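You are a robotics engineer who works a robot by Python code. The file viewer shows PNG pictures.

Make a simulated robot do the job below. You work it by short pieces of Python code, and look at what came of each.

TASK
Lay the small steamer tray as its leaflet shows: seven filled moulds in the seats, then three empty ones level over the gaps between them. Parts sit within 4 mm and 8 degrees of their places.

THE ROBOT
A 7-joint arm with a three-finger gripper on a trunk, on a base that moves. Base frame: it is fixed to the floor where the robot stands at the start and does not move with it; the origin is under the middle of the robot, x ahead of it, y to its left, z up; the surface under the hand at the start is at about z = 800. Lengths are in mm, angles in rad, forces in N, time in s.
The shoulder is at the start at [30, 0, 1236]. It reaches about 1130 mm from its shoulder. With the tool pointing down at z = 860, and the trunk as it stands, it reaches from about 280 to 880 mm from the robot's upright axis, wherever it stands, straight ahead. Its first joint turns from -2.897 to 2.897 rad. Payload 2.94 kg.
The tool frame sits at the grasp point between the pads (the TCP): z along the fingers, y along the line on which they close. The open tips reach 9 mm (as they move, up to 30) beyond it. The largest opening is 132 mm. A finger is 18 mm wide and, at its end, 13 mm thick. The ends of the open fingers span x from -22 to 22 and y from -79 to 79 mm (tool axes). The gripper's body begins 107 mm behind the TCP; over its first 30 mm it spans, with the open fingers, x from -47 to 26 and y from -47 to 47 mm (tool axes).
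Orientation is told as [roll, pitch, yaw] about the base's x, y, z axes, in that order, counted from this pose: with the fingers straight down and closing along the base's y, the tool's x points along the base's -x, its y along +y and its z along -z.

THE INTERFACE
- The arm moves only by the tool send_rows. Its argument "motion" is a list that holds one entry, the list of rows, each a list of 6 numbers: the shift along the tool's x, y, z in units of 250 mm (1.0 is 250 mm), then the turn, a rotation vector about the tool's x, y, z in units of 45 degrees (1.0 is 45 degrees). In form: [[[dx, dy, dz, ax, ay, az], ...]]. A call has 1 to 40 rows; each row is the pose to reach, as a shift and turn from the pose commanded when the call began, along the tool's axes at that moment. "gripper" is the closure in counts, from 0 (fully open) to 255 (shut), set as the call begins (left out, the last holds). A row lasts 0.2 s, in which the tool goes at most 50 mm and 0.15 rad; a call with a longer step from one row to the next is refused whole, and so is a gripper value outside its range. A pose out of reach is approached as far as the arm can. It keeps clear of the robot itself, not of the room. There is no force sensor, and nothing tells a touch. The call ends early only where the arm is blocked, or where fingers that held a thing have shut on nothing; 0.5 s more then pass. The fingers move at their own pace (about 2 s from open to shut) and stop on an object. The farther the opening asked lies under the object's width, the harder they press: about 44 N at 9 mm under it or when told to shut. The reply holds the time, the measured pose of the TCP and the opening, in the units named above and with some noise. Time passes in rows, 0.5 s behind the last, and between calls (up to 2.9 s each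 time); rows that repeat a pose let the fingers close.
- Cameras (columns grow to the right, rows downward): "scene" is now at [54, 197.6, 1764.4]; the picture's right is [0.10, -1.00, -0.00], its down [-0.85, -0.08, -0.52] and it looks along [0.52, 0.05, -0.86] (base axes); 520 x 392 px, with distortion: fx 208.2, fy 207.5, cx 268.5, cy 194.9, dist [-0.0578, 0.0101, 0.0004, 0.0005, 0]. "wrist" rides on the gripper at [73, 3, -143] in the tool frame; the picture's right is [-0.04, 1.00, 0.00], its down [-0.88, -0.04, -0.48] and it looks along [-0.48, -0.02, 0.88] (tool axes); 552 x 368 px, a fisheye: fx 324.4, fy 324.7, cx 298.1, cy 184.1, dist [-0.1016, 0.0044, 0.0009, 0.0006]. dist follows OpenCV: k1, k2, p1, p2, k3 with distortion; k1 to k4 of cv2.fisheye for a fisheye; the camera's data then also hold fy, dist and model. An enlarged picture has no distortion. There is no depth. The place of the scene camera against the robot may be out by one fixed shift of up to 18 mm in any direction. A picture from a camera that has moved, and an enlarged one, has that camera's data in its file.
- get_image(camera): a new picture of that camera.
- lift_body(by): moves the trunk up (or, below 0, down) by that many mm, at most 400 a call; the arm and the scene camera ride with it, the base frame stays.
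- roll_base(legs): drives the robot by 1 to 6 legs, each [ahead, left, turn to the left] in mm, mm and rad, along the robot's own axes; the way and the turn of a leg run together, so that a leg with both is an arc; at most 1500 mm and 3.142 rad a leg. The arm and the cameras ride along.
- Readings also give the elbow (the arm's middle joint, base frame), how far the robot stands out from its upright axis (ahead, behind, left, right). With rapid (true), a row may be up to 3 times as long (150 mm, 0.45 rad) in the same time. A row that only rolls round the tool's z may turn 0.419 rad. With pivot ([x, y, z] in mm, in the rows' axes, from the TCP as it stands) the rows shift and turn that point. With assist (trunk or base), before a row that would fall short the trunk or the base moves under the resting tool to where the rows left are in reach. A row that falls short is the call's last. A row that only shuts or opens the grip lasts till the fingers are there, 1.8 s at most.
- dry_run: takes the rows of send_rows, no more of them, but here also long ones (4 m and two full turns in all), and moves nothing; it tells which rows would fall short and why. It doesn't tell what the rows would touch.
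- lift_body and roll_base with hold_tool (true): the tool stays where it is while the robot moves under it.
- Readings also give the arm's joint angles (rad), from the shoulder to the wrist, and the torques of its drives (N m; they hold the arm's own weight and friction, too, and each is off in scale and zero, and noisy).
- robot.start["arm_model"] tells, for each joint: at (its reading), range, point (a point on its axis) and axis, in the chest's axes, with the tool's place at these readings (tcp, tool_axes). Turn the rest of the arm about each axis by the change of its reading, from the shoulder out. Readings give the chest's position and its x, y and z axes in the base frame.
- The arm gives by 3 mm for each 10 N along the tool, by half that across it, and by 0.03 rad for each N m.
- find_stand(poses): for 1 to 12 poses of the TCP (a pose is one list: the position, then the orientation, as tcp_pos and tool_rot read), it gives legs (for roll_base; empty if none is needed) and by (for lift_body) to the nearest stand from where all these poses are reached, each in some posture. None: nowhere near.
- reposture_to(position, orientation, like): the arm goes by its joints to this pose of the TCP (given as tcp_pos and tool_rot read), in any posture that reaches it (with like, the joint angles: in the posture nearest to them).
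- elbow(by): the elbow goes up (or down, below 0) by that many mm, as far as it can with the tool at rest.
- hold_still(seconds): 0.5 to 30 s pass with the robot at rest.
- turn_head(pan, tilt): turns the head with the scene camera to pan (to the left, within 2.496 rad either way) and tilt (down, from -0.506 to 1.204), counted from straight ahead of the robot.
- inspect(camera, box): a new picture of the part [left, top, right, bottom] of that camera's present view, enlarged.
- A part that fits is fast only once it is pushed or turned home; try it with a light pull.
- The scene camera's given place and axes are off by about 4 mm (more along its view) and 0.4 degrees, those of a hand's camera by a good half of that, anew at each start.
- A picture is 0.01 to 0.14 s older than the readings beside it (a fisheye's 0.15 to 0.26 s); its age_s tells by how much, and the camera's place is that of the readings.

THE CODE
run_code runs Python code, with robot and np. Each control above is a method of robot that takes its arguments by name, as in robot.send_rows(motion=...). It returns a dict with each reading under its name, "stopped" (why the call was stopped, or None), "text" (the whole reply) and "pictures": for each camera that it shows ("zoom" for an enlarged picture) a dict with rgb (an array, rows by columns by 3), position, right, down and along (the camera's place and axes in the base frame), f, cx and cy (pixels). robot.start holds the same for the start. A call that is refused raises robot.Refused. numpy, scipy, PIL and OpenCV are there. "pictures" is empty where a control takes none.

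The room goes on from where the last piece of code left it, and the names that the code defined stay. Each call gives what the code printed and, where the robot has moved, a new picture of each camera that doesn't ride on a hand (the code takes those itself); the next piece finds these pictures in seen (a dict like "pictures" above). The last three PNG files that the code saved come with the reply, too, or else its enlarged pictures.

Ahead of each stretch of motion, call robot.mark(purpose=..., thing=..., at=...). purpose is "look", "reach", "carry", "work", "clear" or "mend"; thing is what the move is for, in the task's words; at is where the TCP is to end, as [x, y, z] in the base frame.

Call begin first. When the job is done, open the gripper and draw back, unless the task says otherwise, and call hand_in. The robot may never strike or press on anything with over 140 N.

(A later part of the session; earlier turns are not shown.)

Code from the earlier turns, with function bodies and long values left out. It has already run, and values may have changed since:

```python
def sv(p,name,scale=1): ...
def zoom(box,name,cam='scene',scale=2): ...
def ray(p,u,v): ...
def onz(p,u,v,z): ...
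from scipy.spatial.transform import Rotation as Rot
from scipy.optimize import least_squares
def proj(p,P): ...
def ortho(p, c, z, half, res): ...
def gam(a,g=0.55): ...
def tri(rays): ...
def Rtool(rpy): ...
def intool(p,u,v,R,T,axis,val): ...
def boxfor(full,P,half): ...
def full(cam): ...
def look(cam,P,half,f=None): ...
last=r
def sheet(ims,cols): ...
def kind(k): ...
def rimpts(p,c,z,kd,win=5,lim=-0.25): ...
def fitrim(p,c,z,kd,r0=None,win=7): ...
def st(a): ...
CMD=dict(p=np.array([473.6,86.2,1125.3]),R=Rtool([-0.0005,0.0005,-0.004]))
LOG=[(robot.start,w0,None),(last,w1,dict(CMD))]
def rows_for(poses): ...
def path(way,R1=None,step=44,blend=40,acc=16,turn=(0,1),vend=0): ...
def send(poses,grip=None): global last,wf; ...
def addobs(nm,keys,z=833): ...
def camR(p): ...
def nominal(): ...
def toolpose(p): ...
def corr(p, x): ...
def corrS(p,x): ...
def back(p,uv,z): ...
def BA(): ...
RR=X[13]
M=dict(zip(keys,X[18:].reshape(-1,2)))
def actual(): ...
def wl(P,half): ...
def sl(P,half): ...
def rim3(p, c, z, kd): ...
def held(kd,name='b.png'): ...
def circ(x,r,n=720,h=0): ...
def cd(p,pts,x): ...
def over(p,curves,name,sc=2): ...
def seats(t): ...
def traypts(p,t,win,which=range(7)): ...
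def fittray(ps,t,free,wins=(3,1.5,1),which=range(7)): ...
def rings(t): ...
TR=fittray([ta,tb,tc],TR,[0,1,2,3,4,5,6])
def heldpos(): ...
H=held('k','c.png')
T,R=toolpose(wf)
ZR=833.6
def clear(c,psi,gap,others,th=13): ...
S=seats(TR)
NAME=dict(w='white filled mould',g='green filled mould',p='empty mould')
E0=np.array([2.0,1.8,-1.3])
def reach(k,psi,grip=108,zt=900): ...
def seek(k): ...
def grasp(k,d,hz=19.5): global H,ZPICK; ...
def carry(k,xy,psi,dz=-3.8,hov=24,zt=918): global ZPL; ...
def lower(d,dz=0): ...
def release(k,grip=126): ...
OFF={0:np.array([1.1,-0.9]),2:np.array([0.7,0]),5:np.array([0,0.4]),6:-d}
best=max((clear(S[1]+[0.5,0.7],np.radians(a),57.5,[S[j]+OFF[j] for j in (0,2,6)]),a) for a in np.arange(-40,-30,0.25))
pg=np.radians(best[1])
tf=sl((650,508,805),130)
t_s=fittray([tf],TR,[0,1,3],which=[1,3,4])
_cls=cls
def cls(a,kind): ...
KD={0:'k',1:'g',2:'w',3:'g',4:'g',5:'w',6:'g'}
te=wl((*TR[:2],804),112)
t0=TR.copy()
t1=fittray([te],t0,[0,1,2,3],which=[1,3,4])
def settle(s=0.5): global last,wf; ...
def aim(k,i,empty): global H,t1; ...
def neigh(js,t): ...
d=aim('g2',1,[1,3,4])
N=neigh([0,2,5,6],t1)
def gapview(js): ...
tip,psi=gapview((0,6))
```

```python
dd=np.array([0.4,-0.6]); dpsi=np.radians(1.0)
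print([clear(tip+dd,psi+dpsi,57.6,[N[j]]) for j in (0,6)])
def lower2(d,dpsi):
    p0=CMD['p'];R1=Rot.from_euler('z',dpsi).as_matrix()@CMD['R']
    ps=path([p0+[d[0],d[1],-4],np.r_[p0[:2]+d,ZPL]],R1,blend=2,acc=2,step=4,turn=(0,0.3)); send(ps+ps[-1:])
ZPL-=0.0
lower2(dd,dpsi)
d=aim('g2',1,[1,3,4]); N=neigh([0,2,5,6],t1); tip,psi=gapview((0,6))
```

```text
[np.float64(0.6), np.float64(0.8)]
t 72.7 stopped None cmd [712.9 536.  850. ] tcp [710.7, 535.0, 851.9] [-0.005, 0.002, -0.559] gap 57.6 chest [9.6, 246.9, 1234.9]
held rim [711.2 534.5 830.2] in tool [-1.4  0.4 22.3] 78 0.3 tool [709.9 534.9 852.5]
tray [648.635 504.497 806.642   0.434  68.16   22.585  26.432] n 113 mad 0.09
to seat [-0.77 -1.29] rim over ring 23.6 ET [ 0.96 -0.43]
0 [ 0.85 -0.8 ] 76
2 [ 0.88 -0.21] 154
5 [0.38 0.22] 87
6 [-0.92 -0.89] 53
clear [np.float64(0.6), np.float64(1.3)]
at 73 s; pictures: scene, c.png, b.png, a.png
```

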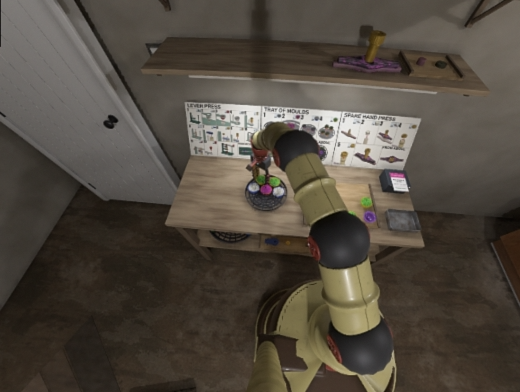

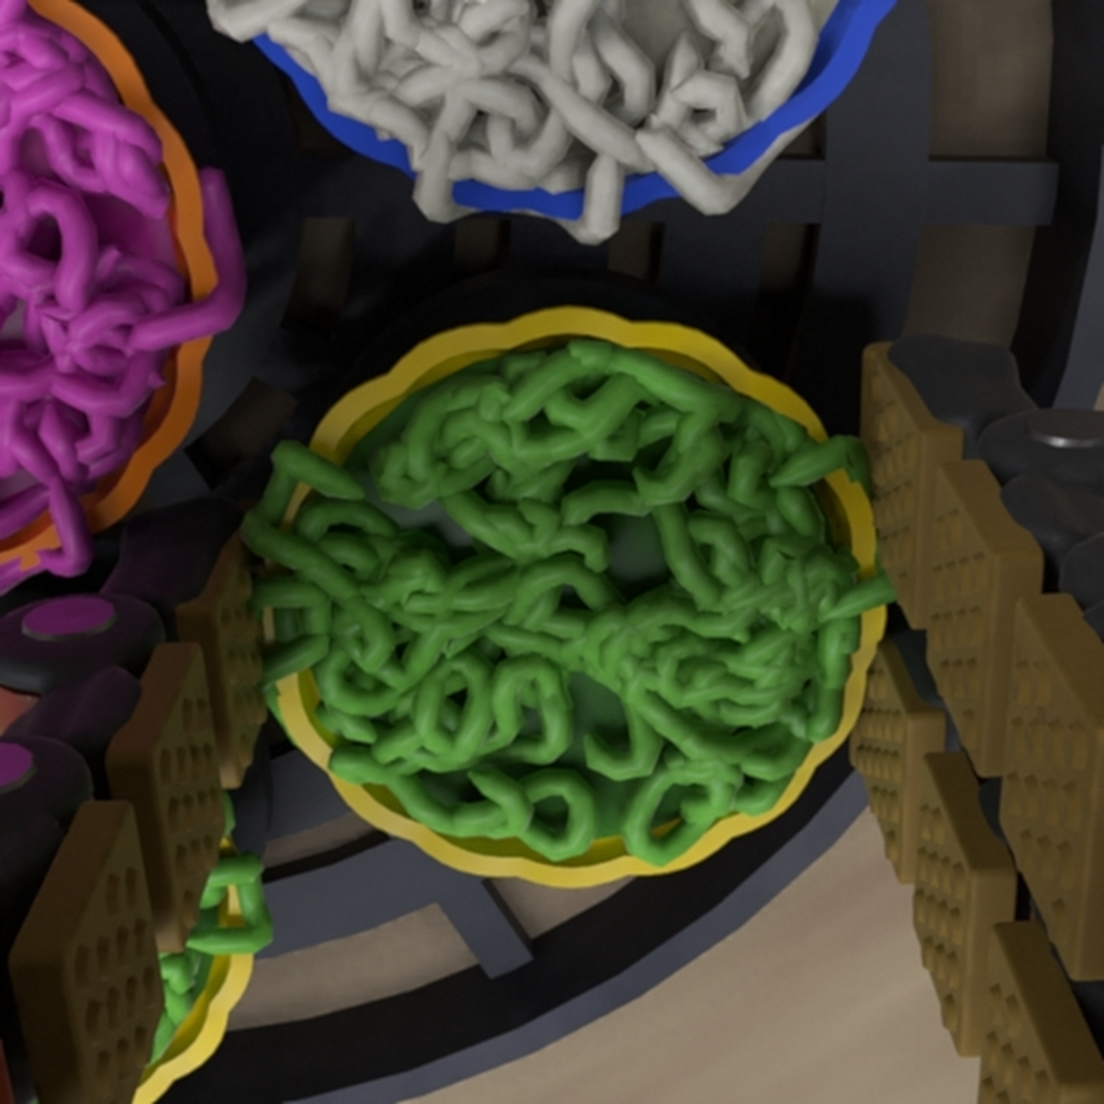

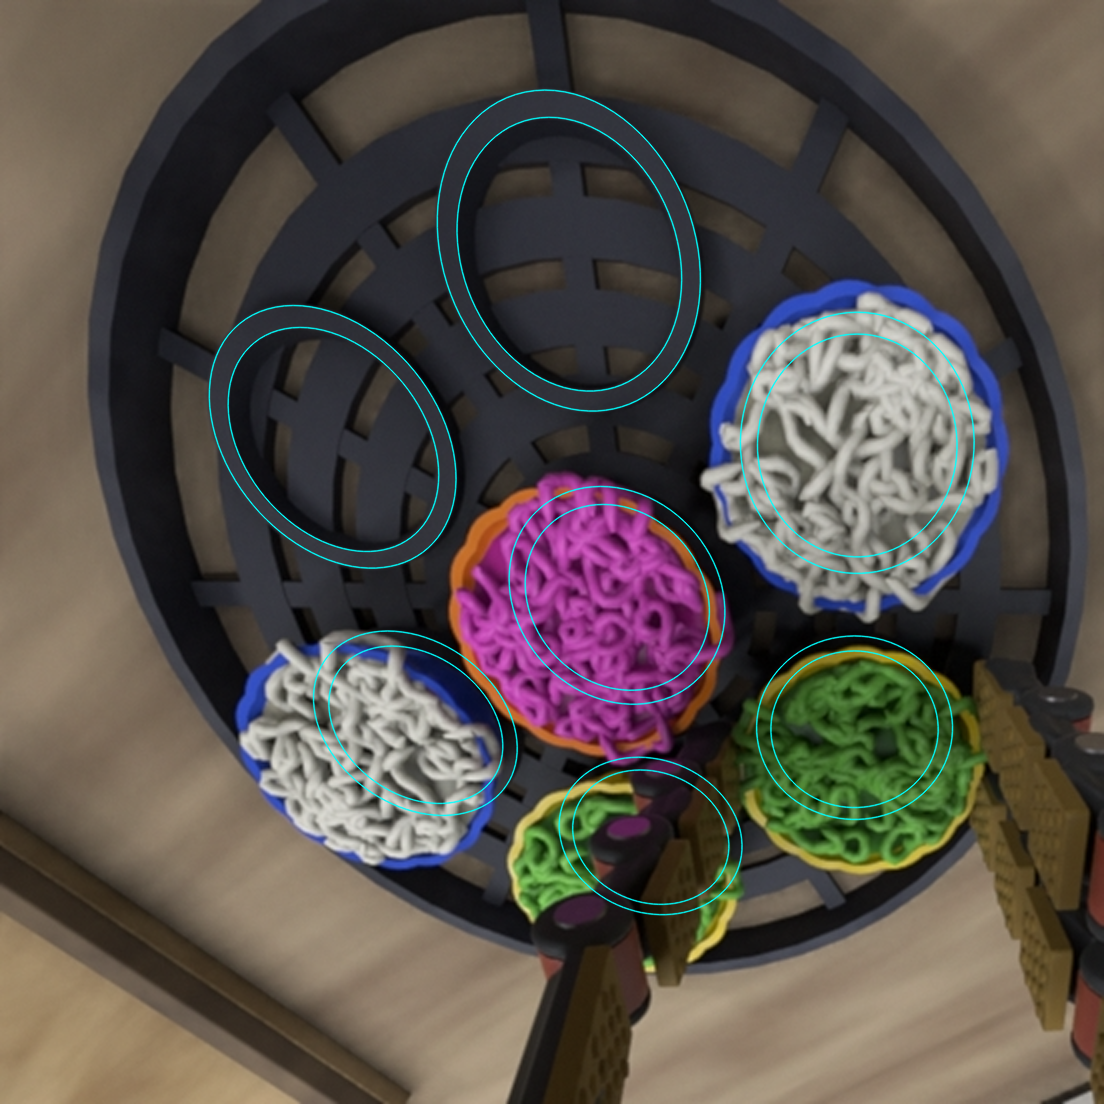

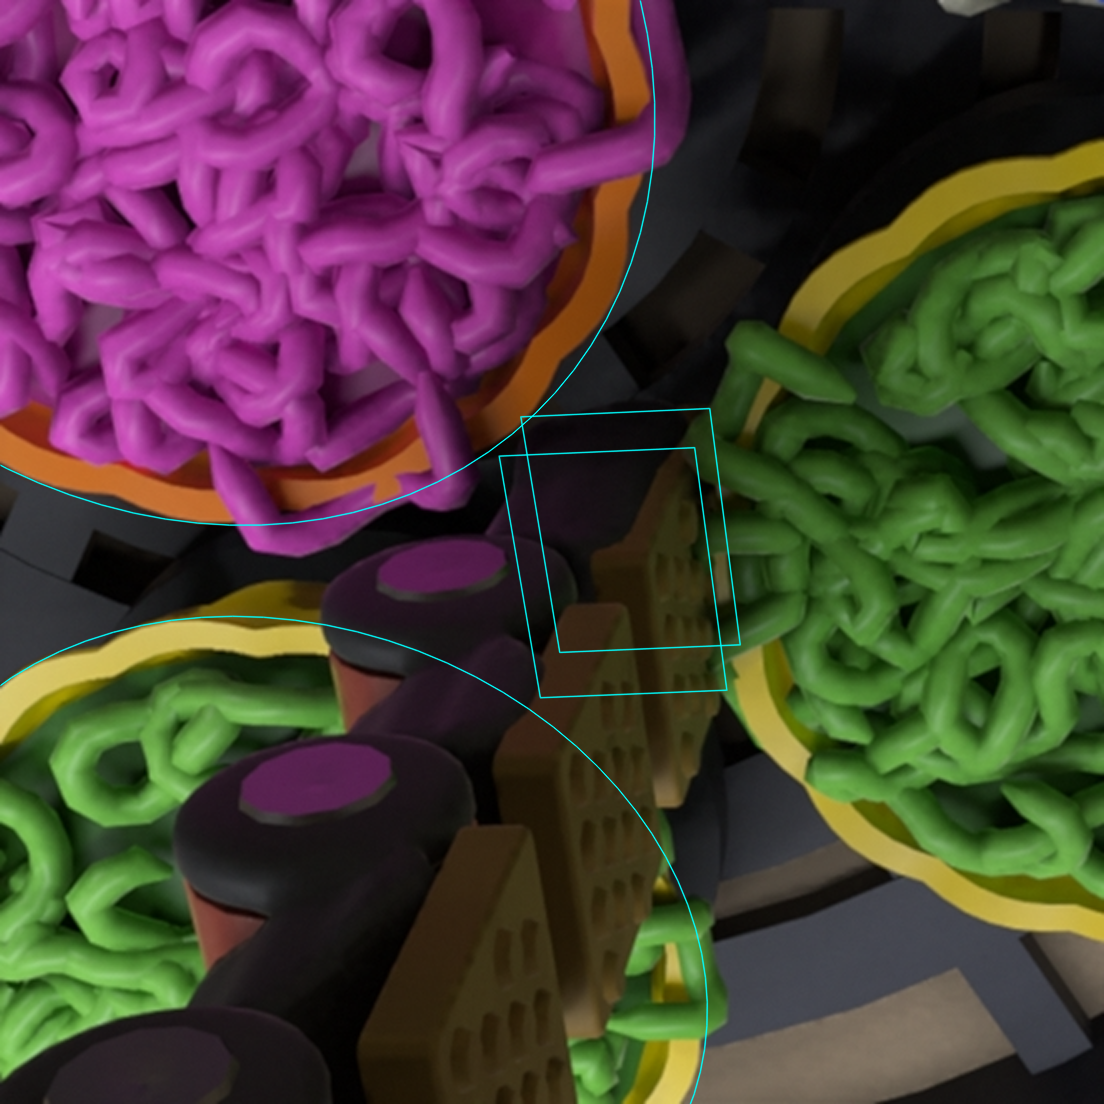

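```python
def release_tight(k,shift):
    p0=CMD['p']+np.r_[shift,0];R=CMD['R']
    robot.mark(purpose='clear',thing=NAME[k[0]],at=(p0+[0,0,20]).tolist())
    send([(CMD['p'],R),(p0,R),(p0,R)]+[(p0+[0,0,z],R) for z in (1.5,5,10,16,20)],134)
release_tight('g2',np.array([0.5,0.2]))
te=wl((*TR[:2],804),112); t1=fittray([te],t1-[0,0,3,0,0,0,0],[0,1,2,3],which=[3,4]); over(te,rings(t1),'b.png'); N=neigh([0,1,2,5,6],t1)
sv(sl((650,508,805),130),'c.png',2)
```

```text
t 75.0 stopped None cmd [713.4 536.2 870. ] tcp [712.5, 535.1, 871.2] [-0.006, 0.001, -0.551] gap 62.8 chest [9.3, 246.8, 1234.9]
tray [648.628 503.688 809.818   0.431  68.16   22.585  26.432] n 101 mad 0.04
0 [ 0.82 -0.72] 79
1 [-0.3  2. ] 50
2 [ 0.89 -0.18] 152
5 [0.32 0.48] 91
6 [-1.02 -0.53] 56
at 75 s; pictures: scene, b.png, c.png
```

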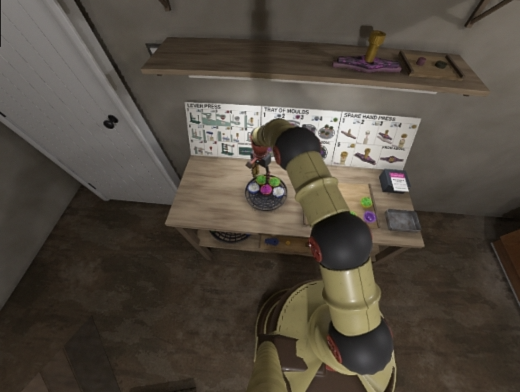

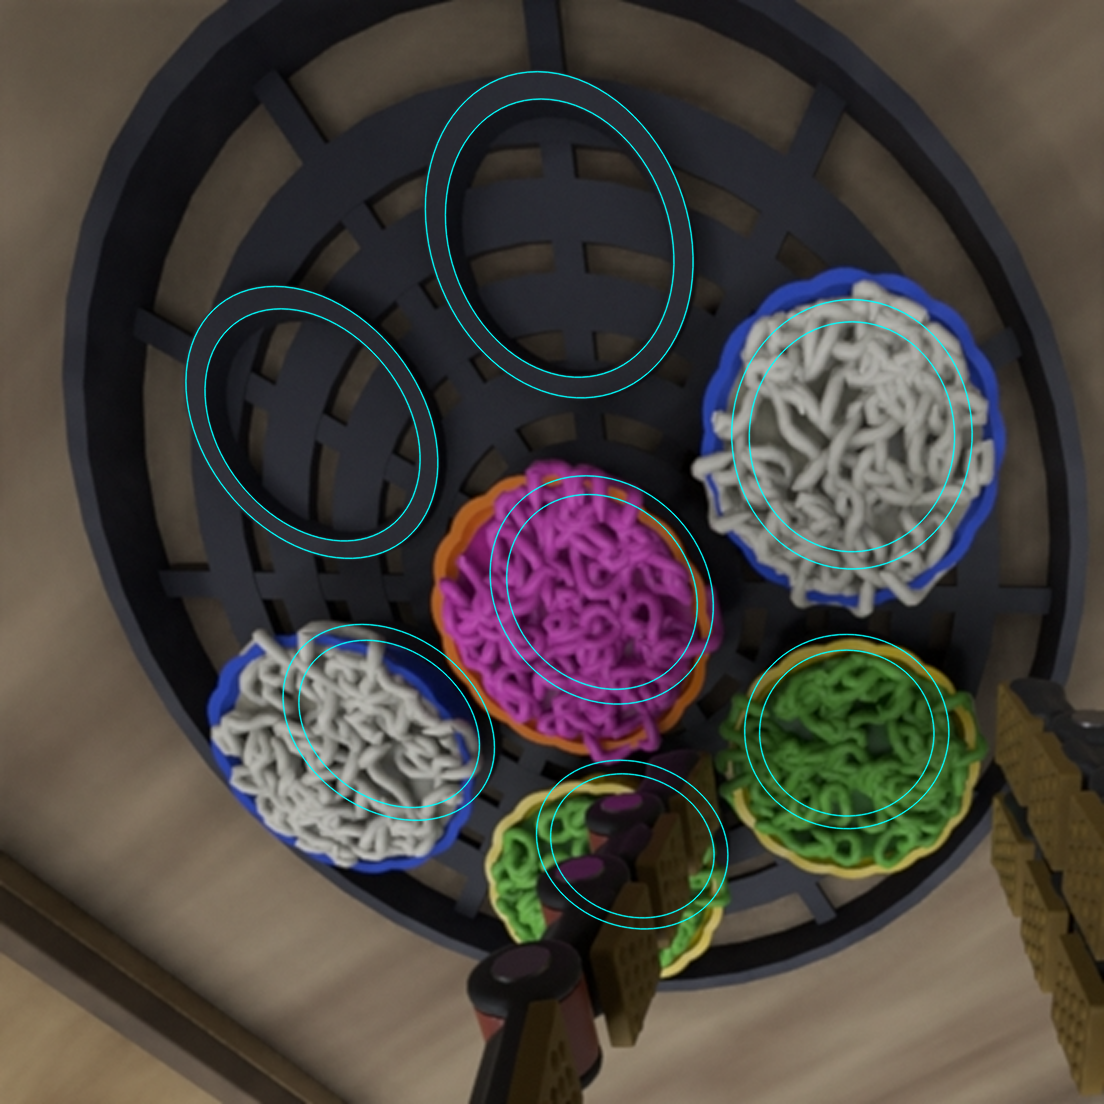

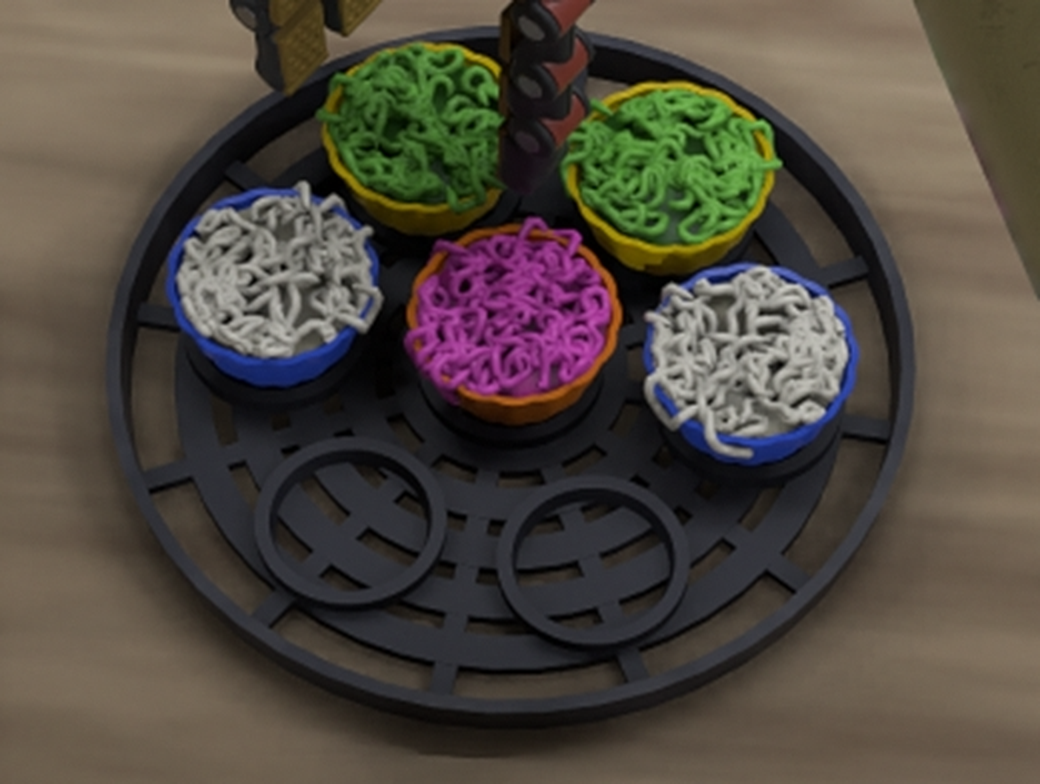

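```python
def reach(k,psi,grip=108,zt=900,up=30):
    g=np.r_[M[k],ZR+19.5]; robot.mark(purpose='reach',thing=NAME[k[0]],at=g.tolist())
    p0=CMD['p'];t_=g+E0+[0,0,22]; z0=max(zt,p0[2]+up)
    ps=path([(p0[0],p0[1],z0+5),(t_[0],t_[1],zt+5),t_],Rtool([0,0,psi]),blend=[25,28],acc=12,turn=(0.1,0.92)); send(ps+ps[-1:],grip)
    return seek(k)
pg=np.radians(5); ET=np.array([0.5,0.6])
d=reach('g4',pg); grasp('g4',0.6*d)
carry('g4',S[4]+[-0.2,-0.5],pg,dz=-4.0); d=aim('g4',4,[3,4])
```

```text
t 79.6 stopped None cmd [531.7  73.2 873.8] tcp [529.7, 72.2, 874.7] [-0.001, 0.001, 0.088] gap 75.5 chest [6.0, 241.5, 1234.3]
mould [529.7  68.9 832.2] n 105 0.28 vs map [-0.  -2.5] vs tool [ 0.3 -0.3] age 0.23
t 80.9 stopped None cmd [531.9  73.  851.8] tcp [530.3, 72.0, 852.9] [-0.001, 0.001, 0.086] gap 75.5 chest [6.1, 241.4, 1234.3]
held rim [531.5  70.4 829.9] in tool [-1.4 -1.9 22.3] 61 0.3 tool [530.   72.1 852.2]
t 81.9 stopped None cmd [531.9  73.  851.8] tcp [530.4, 72.4, 853.4] [0.001, 0.003, 0.088] gap 57.5 chest [6.1, 241.5, 1234.3]
held rim [529.4  72.5 831.6] in tool [-0.1  0.6 20.7] 25 0.21 tool [529.4  71.9 852.3]
t 86.2 stopped None cmd [589.2 476.8 871.8] tcp [587.8, 475.8, 874.2] [-0.001, 0.003, 0.088] gap 57.5 chest [6.2, 245.7, 1233.7]
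Traceback (most recent call last):
  File "code39", line 8, in <module>
    carry('g4',S[4]+[-0.2,-0.5],pg,dz=-4.0); d=aim('g4',4,[3,4])
                                               ~~~^^^^^^^^^^^^^^
  File "code36", line 9, in aim
    H=held(kind(k),'c.png')
  File "code14", line 16, in held
    P,n,sd=rim3(p,c[:2],c[2],kd);h=R.T@(P-T);print('held rim',P.round(1),'in tool',h.round(1),n,sd,'tool',T.round(1));return h
    ^^^^^^
TypeError: cannot unpack non-iterable NoneType object
at 86 s; pictures: scene, a.png, b.png, c.png
```

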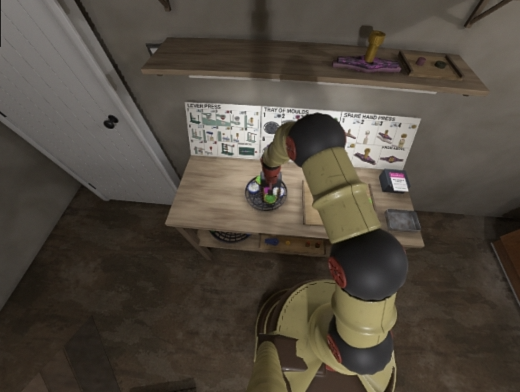

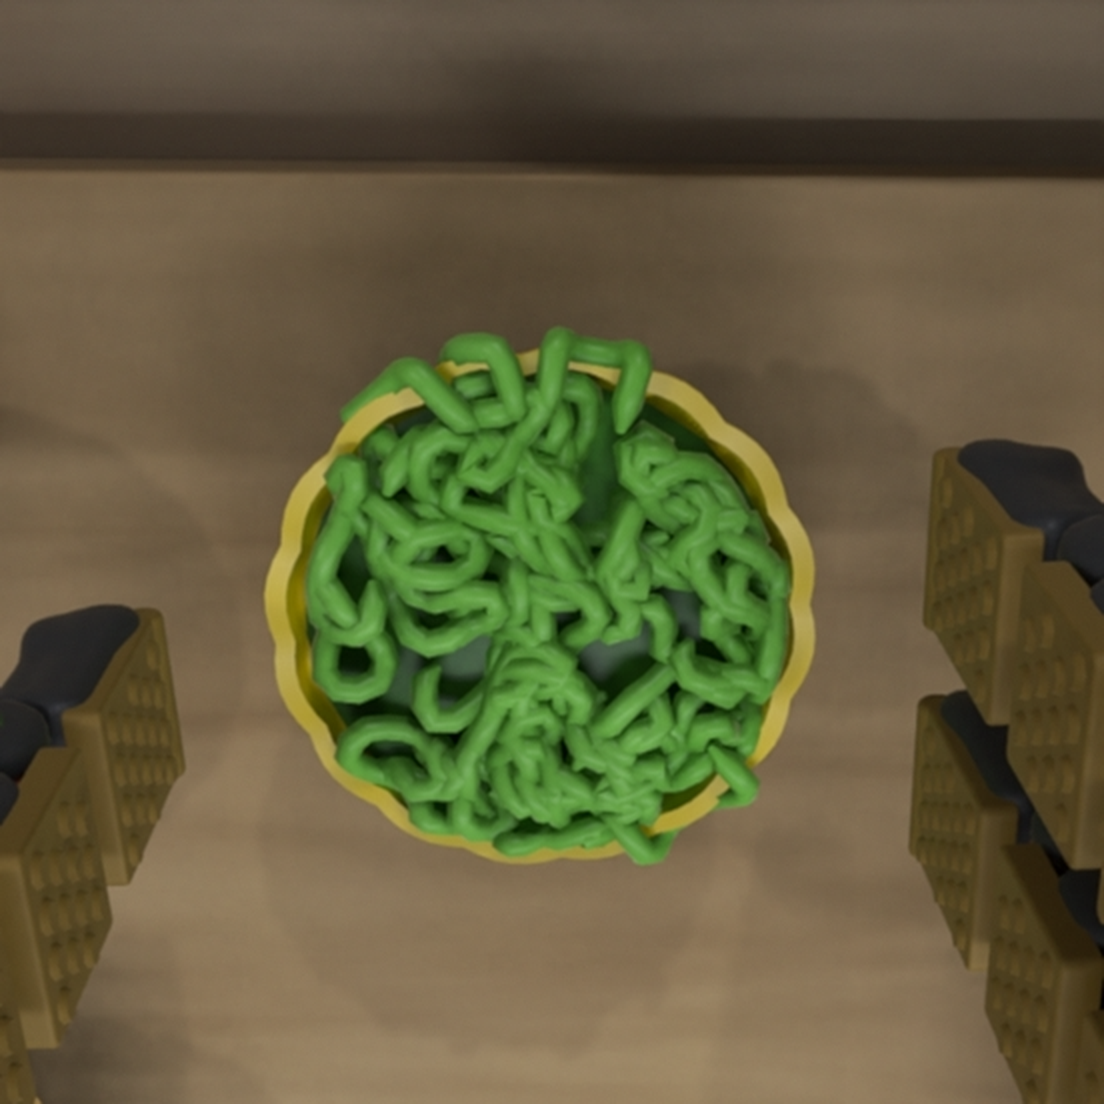

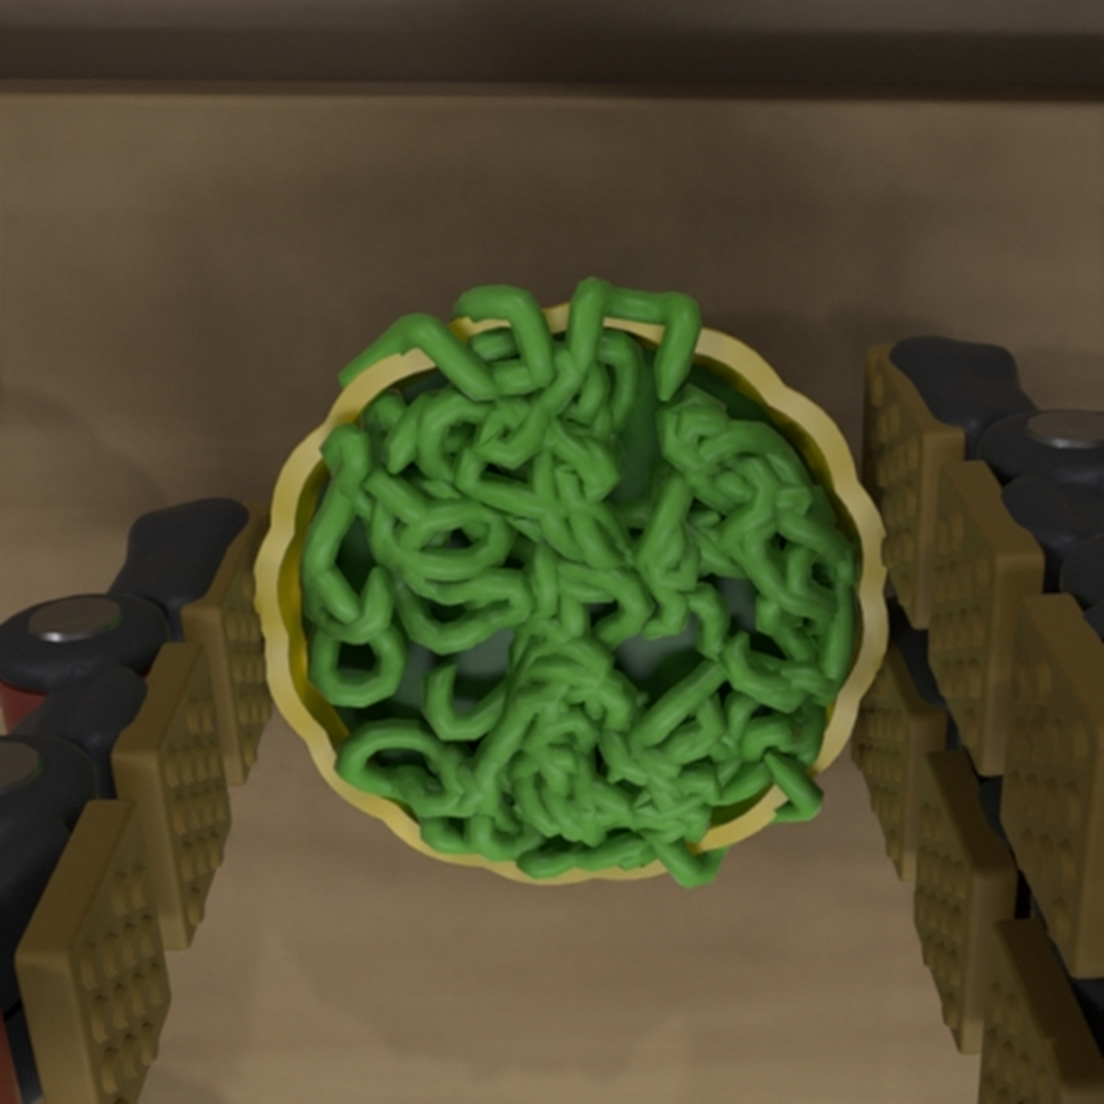

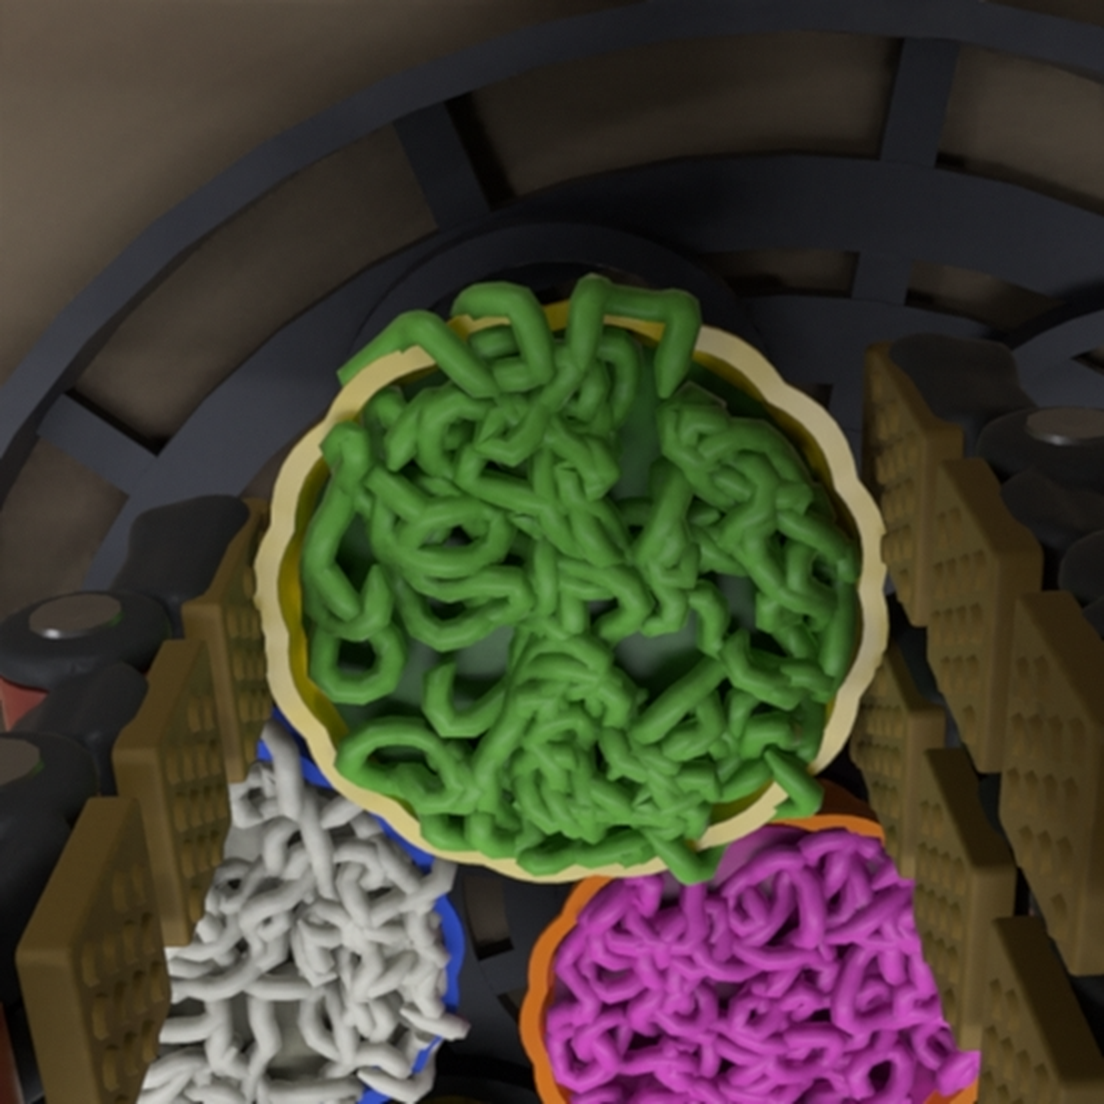

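```python
_cls2=cls
def cls(a,kind):
    R,G,B=[a[...,i].astype(float) for i in range(3)]
    m,nd=_cls2(a,kind)
    if kind=='g': m=m|((R>150)&(G>132)&(G-B>40)&(R>G)&(G-B>1.7*(R-G)))
    return m,nd
OFF={0:np.array([0.9,-0.8]),2:np.array([0.9,-0.1]),5:np.array([0.3,0.4]),6:np.array([-0.8,-0.9]),1:np.array([0.0,1.8])}
def fitall(empty,placed,first=0):
    P,n,sd=rim3(wl((*S[first],829),48),S[first]-[1,2],829,KD[first])
    t=TR.copy();t[:3]=P-np.r_[S[first]-TR[:2]+OFF[first],23.6]
    te=wl((*TR[:2],804),112); ims={j:wl((*seats(t)[j],t[2]+23.6),42) for j in placed}
    for w in (3,1.5,1.2):
        e=traypts(te,t,w,empty) if empty else []
        U={}
        for j in placed:
            P=rimpts(ims[j],seats(t)[j]+OFF[j],t[2]+23.6,KD[j],w+2.5)
            if len(P)>8: U[j]=proj(ims[j],P)
        def f(x):
            u=t.copy();u[:4]=x;Su=seats(u)
            r=[np.hypot(*(back(ims[j],uv,u[2]+23.6)[:,:2]-Su[j]-OFF[j]).T)-RR for j,uv in U.items()]
            if len(e): r.append(np.hypot(*(back(te,e[:,2:],u[2])[:,:2]-Su[e[:,0].astype(int)]).T)-u[e[:,1].astype(int)])
            return np.concatenate(r)
        s=least_squares(f,t[:4],loss='cauchy',f_scale=0.5,x_scale='jac');t[:4]=s.x
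    print('tray',t[:4].round(3),'rings',len(e),'rims',{j:len(u) for j,u in U.items()},'mad',np.median(np.abs(s.fun)).round(2))
    over(te,[circ(np.r_[seats(t)[j],t[2],0,0],r_,90) for j in empty for r_ in t[5:7]]+[circ(np.r_[seats(t)[j]+OFF[j],t[2]+23.6,0,0],30,90) for j in placed],'b.png')
    return t
def aim(k,i,empty):
    global H,t1
    H=held(kind(k),'c.png'); t1=fitall(empty,list(OFF))
    d=seats(t1)[i]-heldpos()[:2]; print('to seat',d.round(2),'rim over ring',(heldpos()[2]-t1[2]).round(1),'ET',(CMD['p'][:2]+d+(CMD['R']@H)[:2]-S[i]).round(2))
    return d
d=aim('g4',4,[3,4])
```

```text
held rim [586.2 476.2 852.6] in tool [-0.2  0.3 20.3] 85 0.29 tool [586.1 475.8 873. ]
tray [648.805 503.595 805.339   0.435] rings 39 rims {0: 53, 2: 31, 5: 44, 6: 54, 1: 47} mad 0.23
to seat [ 0.76 -1.34] rim over ring 47.3 ET [ 1.21 -1.5 ]
at 86 s; pictures: c.png, b.png
```

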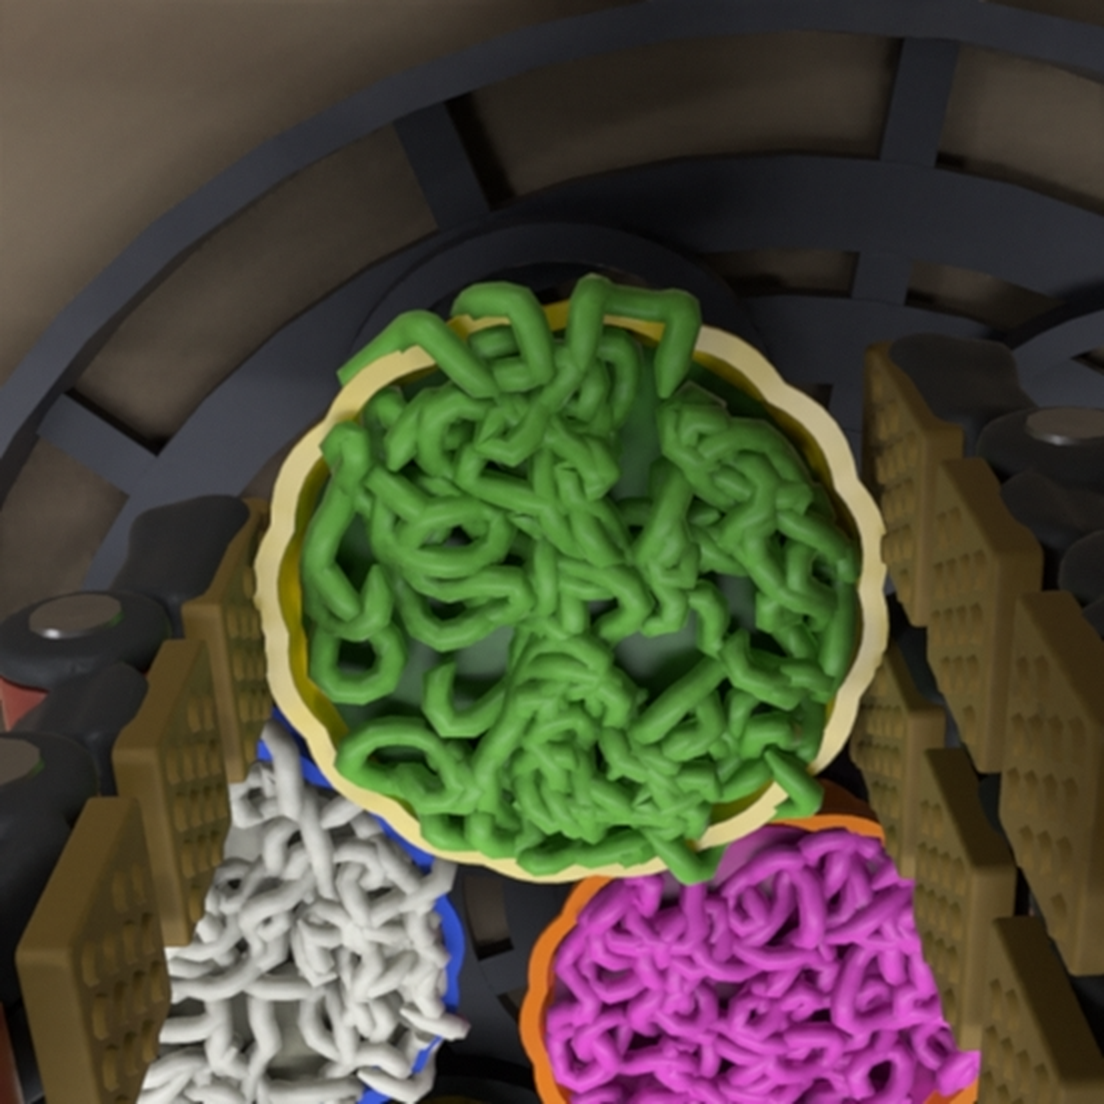

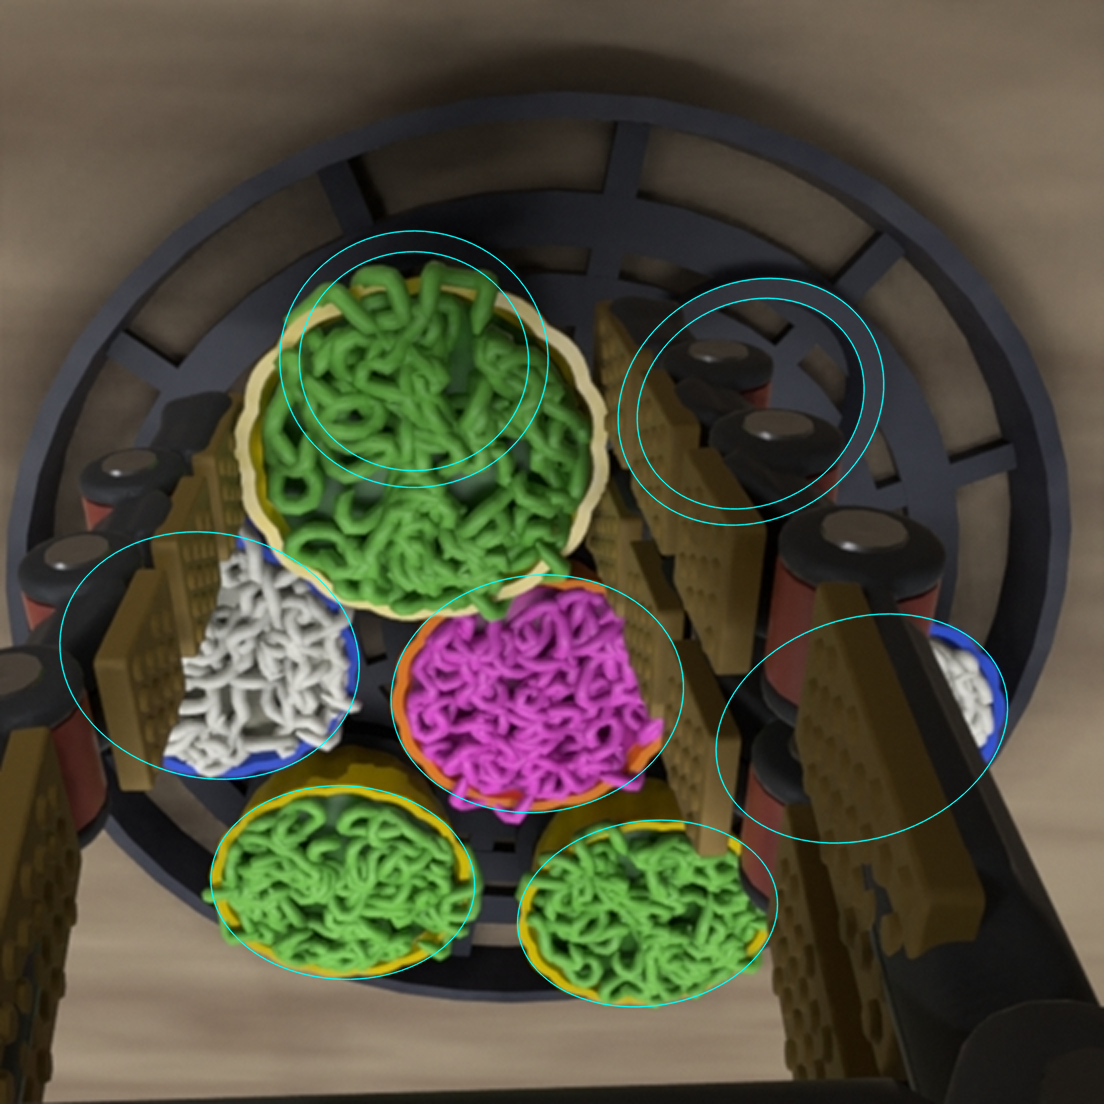

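```python
lower(np.array([0.2,-0.4]),0.0); d=aim('g4',4,[3,4])
assert np.linalg.norm(d)<2.6
release('g4'); d=aim('g4',4,[3,4])
assert np.linalg.norm(d)<2.6
OFF[4]=-d
best=max((clear(S[3]+[-0.3,0.6],np.radians(a),57.5,[S[j]+OFF[j] for j in (0,2,4)]),a) for a in np.arange(20,30,0.25)); print(best)
pg=np.radians(best[1])
d=reach('g3',pg); grasp('g3',np.array([0.5*d[0],-0.7]),hz=22)
tf=sl((650,508,805),130); t_s=fittray([tf],TR,[0,1],which=[3]); sv(tf,'c.png',2)
for i in OFF:
    f=fitrim(tf,S[i],827.7,KD[i],RR,win=4); print(i,f and ((f['c']-seats(t_s)[i]).round(1),f['n']))
```

```text
t 87.7 stopped None cmd [589.4 476.4 847.8] tcp [585.6, 474.9, 849.5] [-0.001, 0.003, 0.088] gap 57.5 chest [6.3, 245.7, 1233.7]
held rim [587.1 473.2 828.2] in tool [-0.2  0.3 20.2] 97 0.27 tool [587.  472.9 848.4]
tray [648.801 502.639 803.932   0.433] rings 30 rims {0: 54, 2: 26, 5: 52, 6: 51, 1: 36} mad 0.23
to seat [-0.18  0.83] rim over ring 24.3 ET [0.46 0.26]
t 88.4 stopped None cmd [589.4 476.4 847.8] tcp [587.5, 475.7, 849.8] [-0.003, 0.003, 0.088] gap 66.4 chest [6.2, 245.7, 1233.7]
held rim [585.6 476.2 828.3] in tool [-0.   0.2 21. ] 96 0.29 tool [585.6 476.  849.3]
tray [648.04  505.298 805.789   0.434] rings 26 rims {0: 60, 2: 30, 5: 56, 6: 48, 1: 38} mad 0.23
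to seat [0.66 0.44] rim over ring 22.5 ET [ 1.12 -0.24]
(np.float64(1.7), np.float64(25.25))
t 92.5 stopped None cmd [622.7 -14.  873.8] tcp [621.1, -18.3, 874.2] [0.0, -0.003, 0.438] gap 75.5 chest [6.9, 241.1, 1234.9]
mould [621.9 -15.9 834.5] n 76 0.28 vs map [ 1.1 -0.1] vs tool [1.5 2.8] age 0.251
t 94.2 stopped None cmd [623.5 -14.7 854.3] tcp [621.4, -16.8, 855.7] [-0.002, -0.001, 0.438] gap 75.5 chest [7.2, 241.1, 1234.9]
held rim [621.5 -14.  832.7] in tool [-1.5  2.4 22.5] 75 0.28 tool [621.2 -16.8 855.2]
t 95.4 stopped None cmd [623.5 -14.7 854.3] tcp [621.3, -16.8, 855.9] [0.0, -0.001, 0.438] gap 57.8 chest [7.1, 241.0, 1234.9]
held rim [621.7 -16.4 833.1] in tool [-0.7  0.1 22.3] 66 0.28 tool [621.1 -16.8 855.4]
tray [650.512 505.723 803.998   0.435  68.16   22.585  26.432] n 60 mad 0.09
0 (array([ 0.6, -1. ]), 65)
2 (array([1.7, 0.1]), 83)
5 (array([1. , 0.4]), 89)
6 (array([-0.6, -1.2]), 49)
1 (array([0.5, 1.7]), 58)
4 (array([-1.5, -0.7]), 75)
at 95 s; pictures: scene, a.png, b.png, c.png
```

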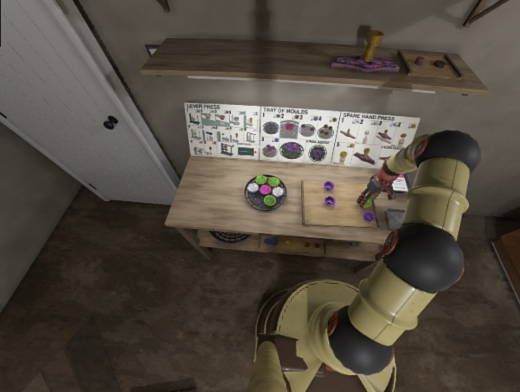

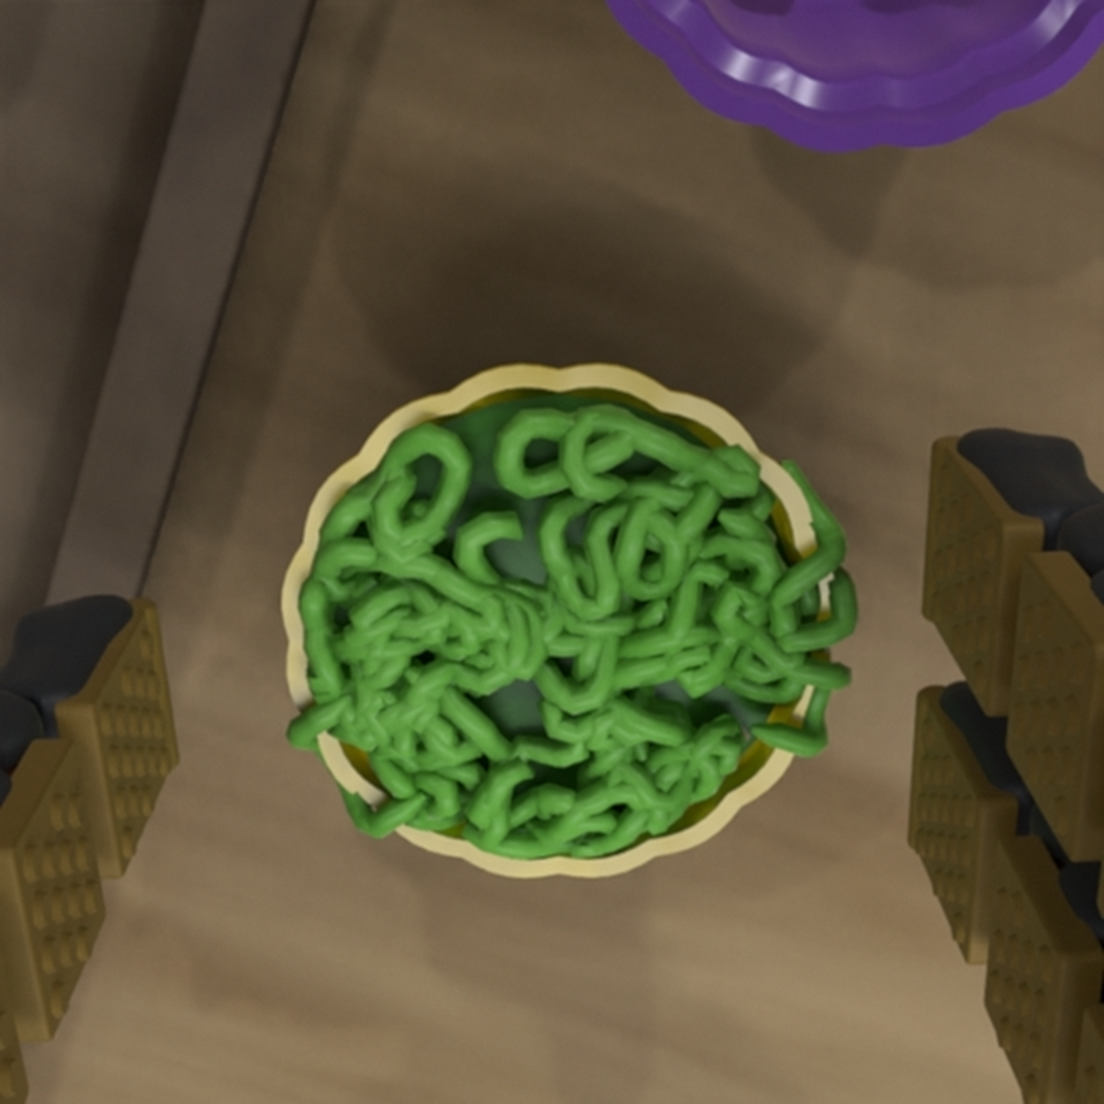

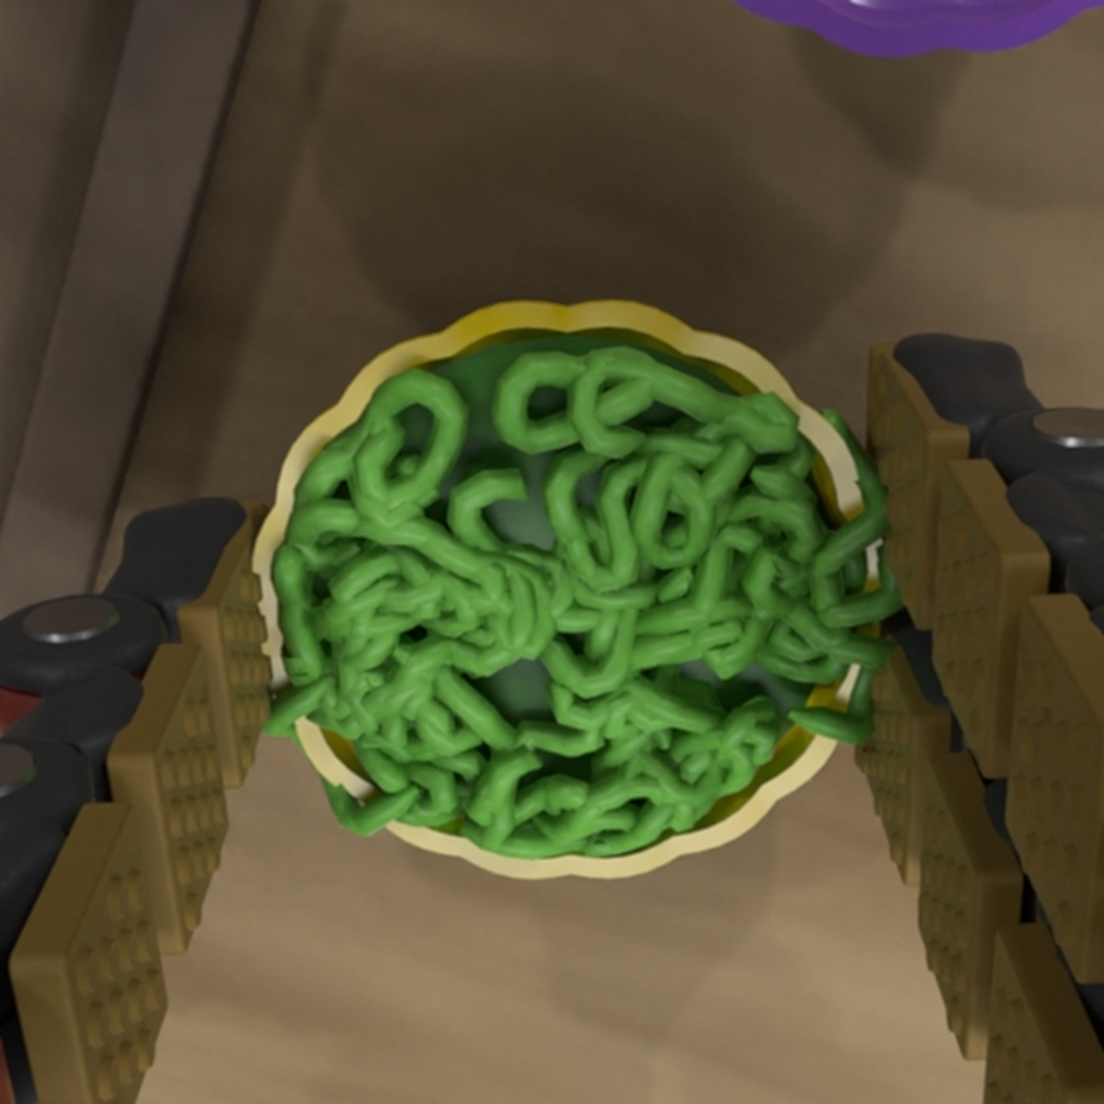

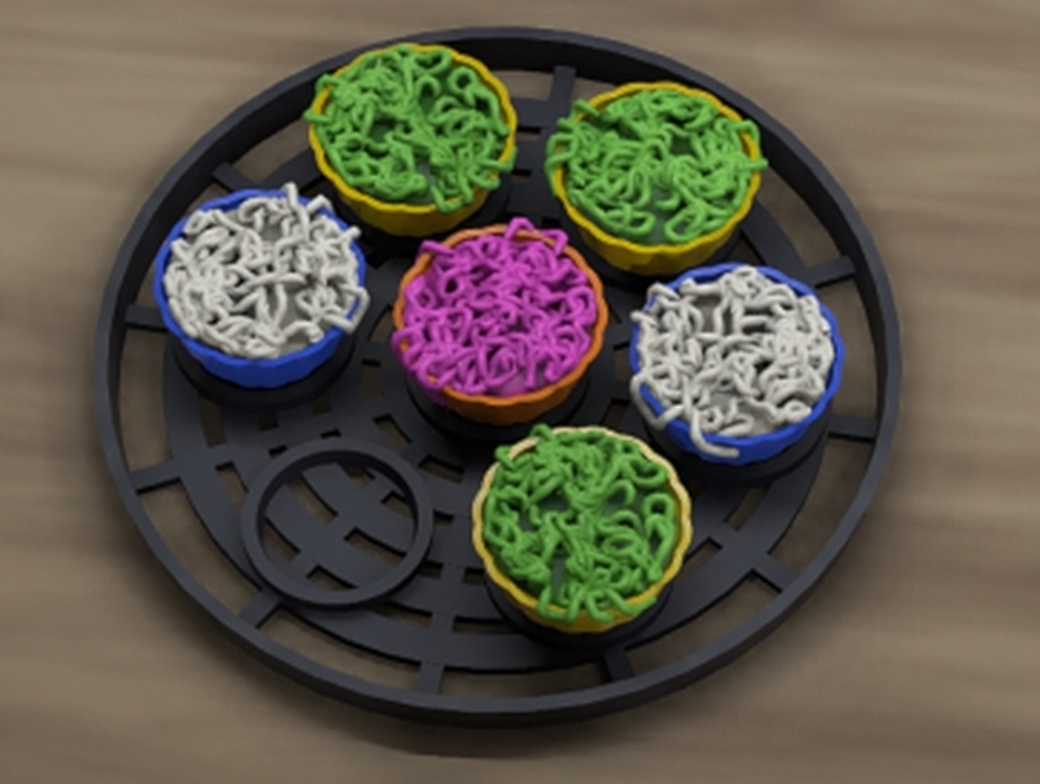

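```python
OFF[4]=np.array([-1.0,-0.6]); OFF[2]=np.array([1.1,0.0]); OFF[5]=np.array([0.5,0.4]); OFF[1]=np.array([0.3,1.7]); OFF[0]=np.array([0.8,-0.9])
ET=np.array([0.7,0.3])
def carry(k,xy,psi,dz=-3.8,hov=24,zt=918):
    global ZPL
    R1=Rtool([0,0,psi]); ZPL=ZPICK+dz
    t_=np.r_[xy+ET-(R1@H)[:2],ZPL+hov]
    robot.mark(purpose='carry',thing=NAME[k[0]],at=[float(t_[0]),float(t_[1]),float(ZPL+1.3)])
    p0=CMD['p']
    ps=path([(p0[0],p0[1],max(zt,925)),(t_[0],t_[1],zt),t_+[0,0,5]],R1,blend=[36,26],acc=11,turn=(0.12,0.9))
    send(ps+[(t_+[0,0,z],R1) for z in (2.5,0.8,0)])
carry('g3',S[3]+[-0.2,0.4],pg,dz=-4.4,hov=17,zt=915); d=aim('g3',3,[3])
N={j:seats(t1)[j]+OFF[j] for j in OFF}; neigh([0,4,2],t1); tip,psi=gapview((0,4))
```

```text
t 101.0 stopped None cmd [594.9 545.6 866.9] tcp [594.1, 545.9, 867.9] [-0.002, -0.001, 0.438] gap 57.8 chest [6.3, 246.2, 1234.6]
held rim [594.2 544.6 845.2] in tool [-0.9  0.  22.7] 35 0.25 tool [593.4 544.2 867.9]
tray [649.127 504.118 805.769   0.433] rings 12 rims {0: 52, 2: 88, 5: 90, 6: 65, 1: 29, 4: 82} mad 0.23
to seat [-0.76 -1.19] rim over ring 39.4 ET [-0.03 -0.43]
0 [ 0.95 -0.94] 56
4 [-1.27 -0.5 ] 86
2 [ 1.03 -0.18] 88
clear [np.float64(1.3), np.float64(2.4)]
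at 101 s; pictures: scene, c.png, b.png, a.png
```

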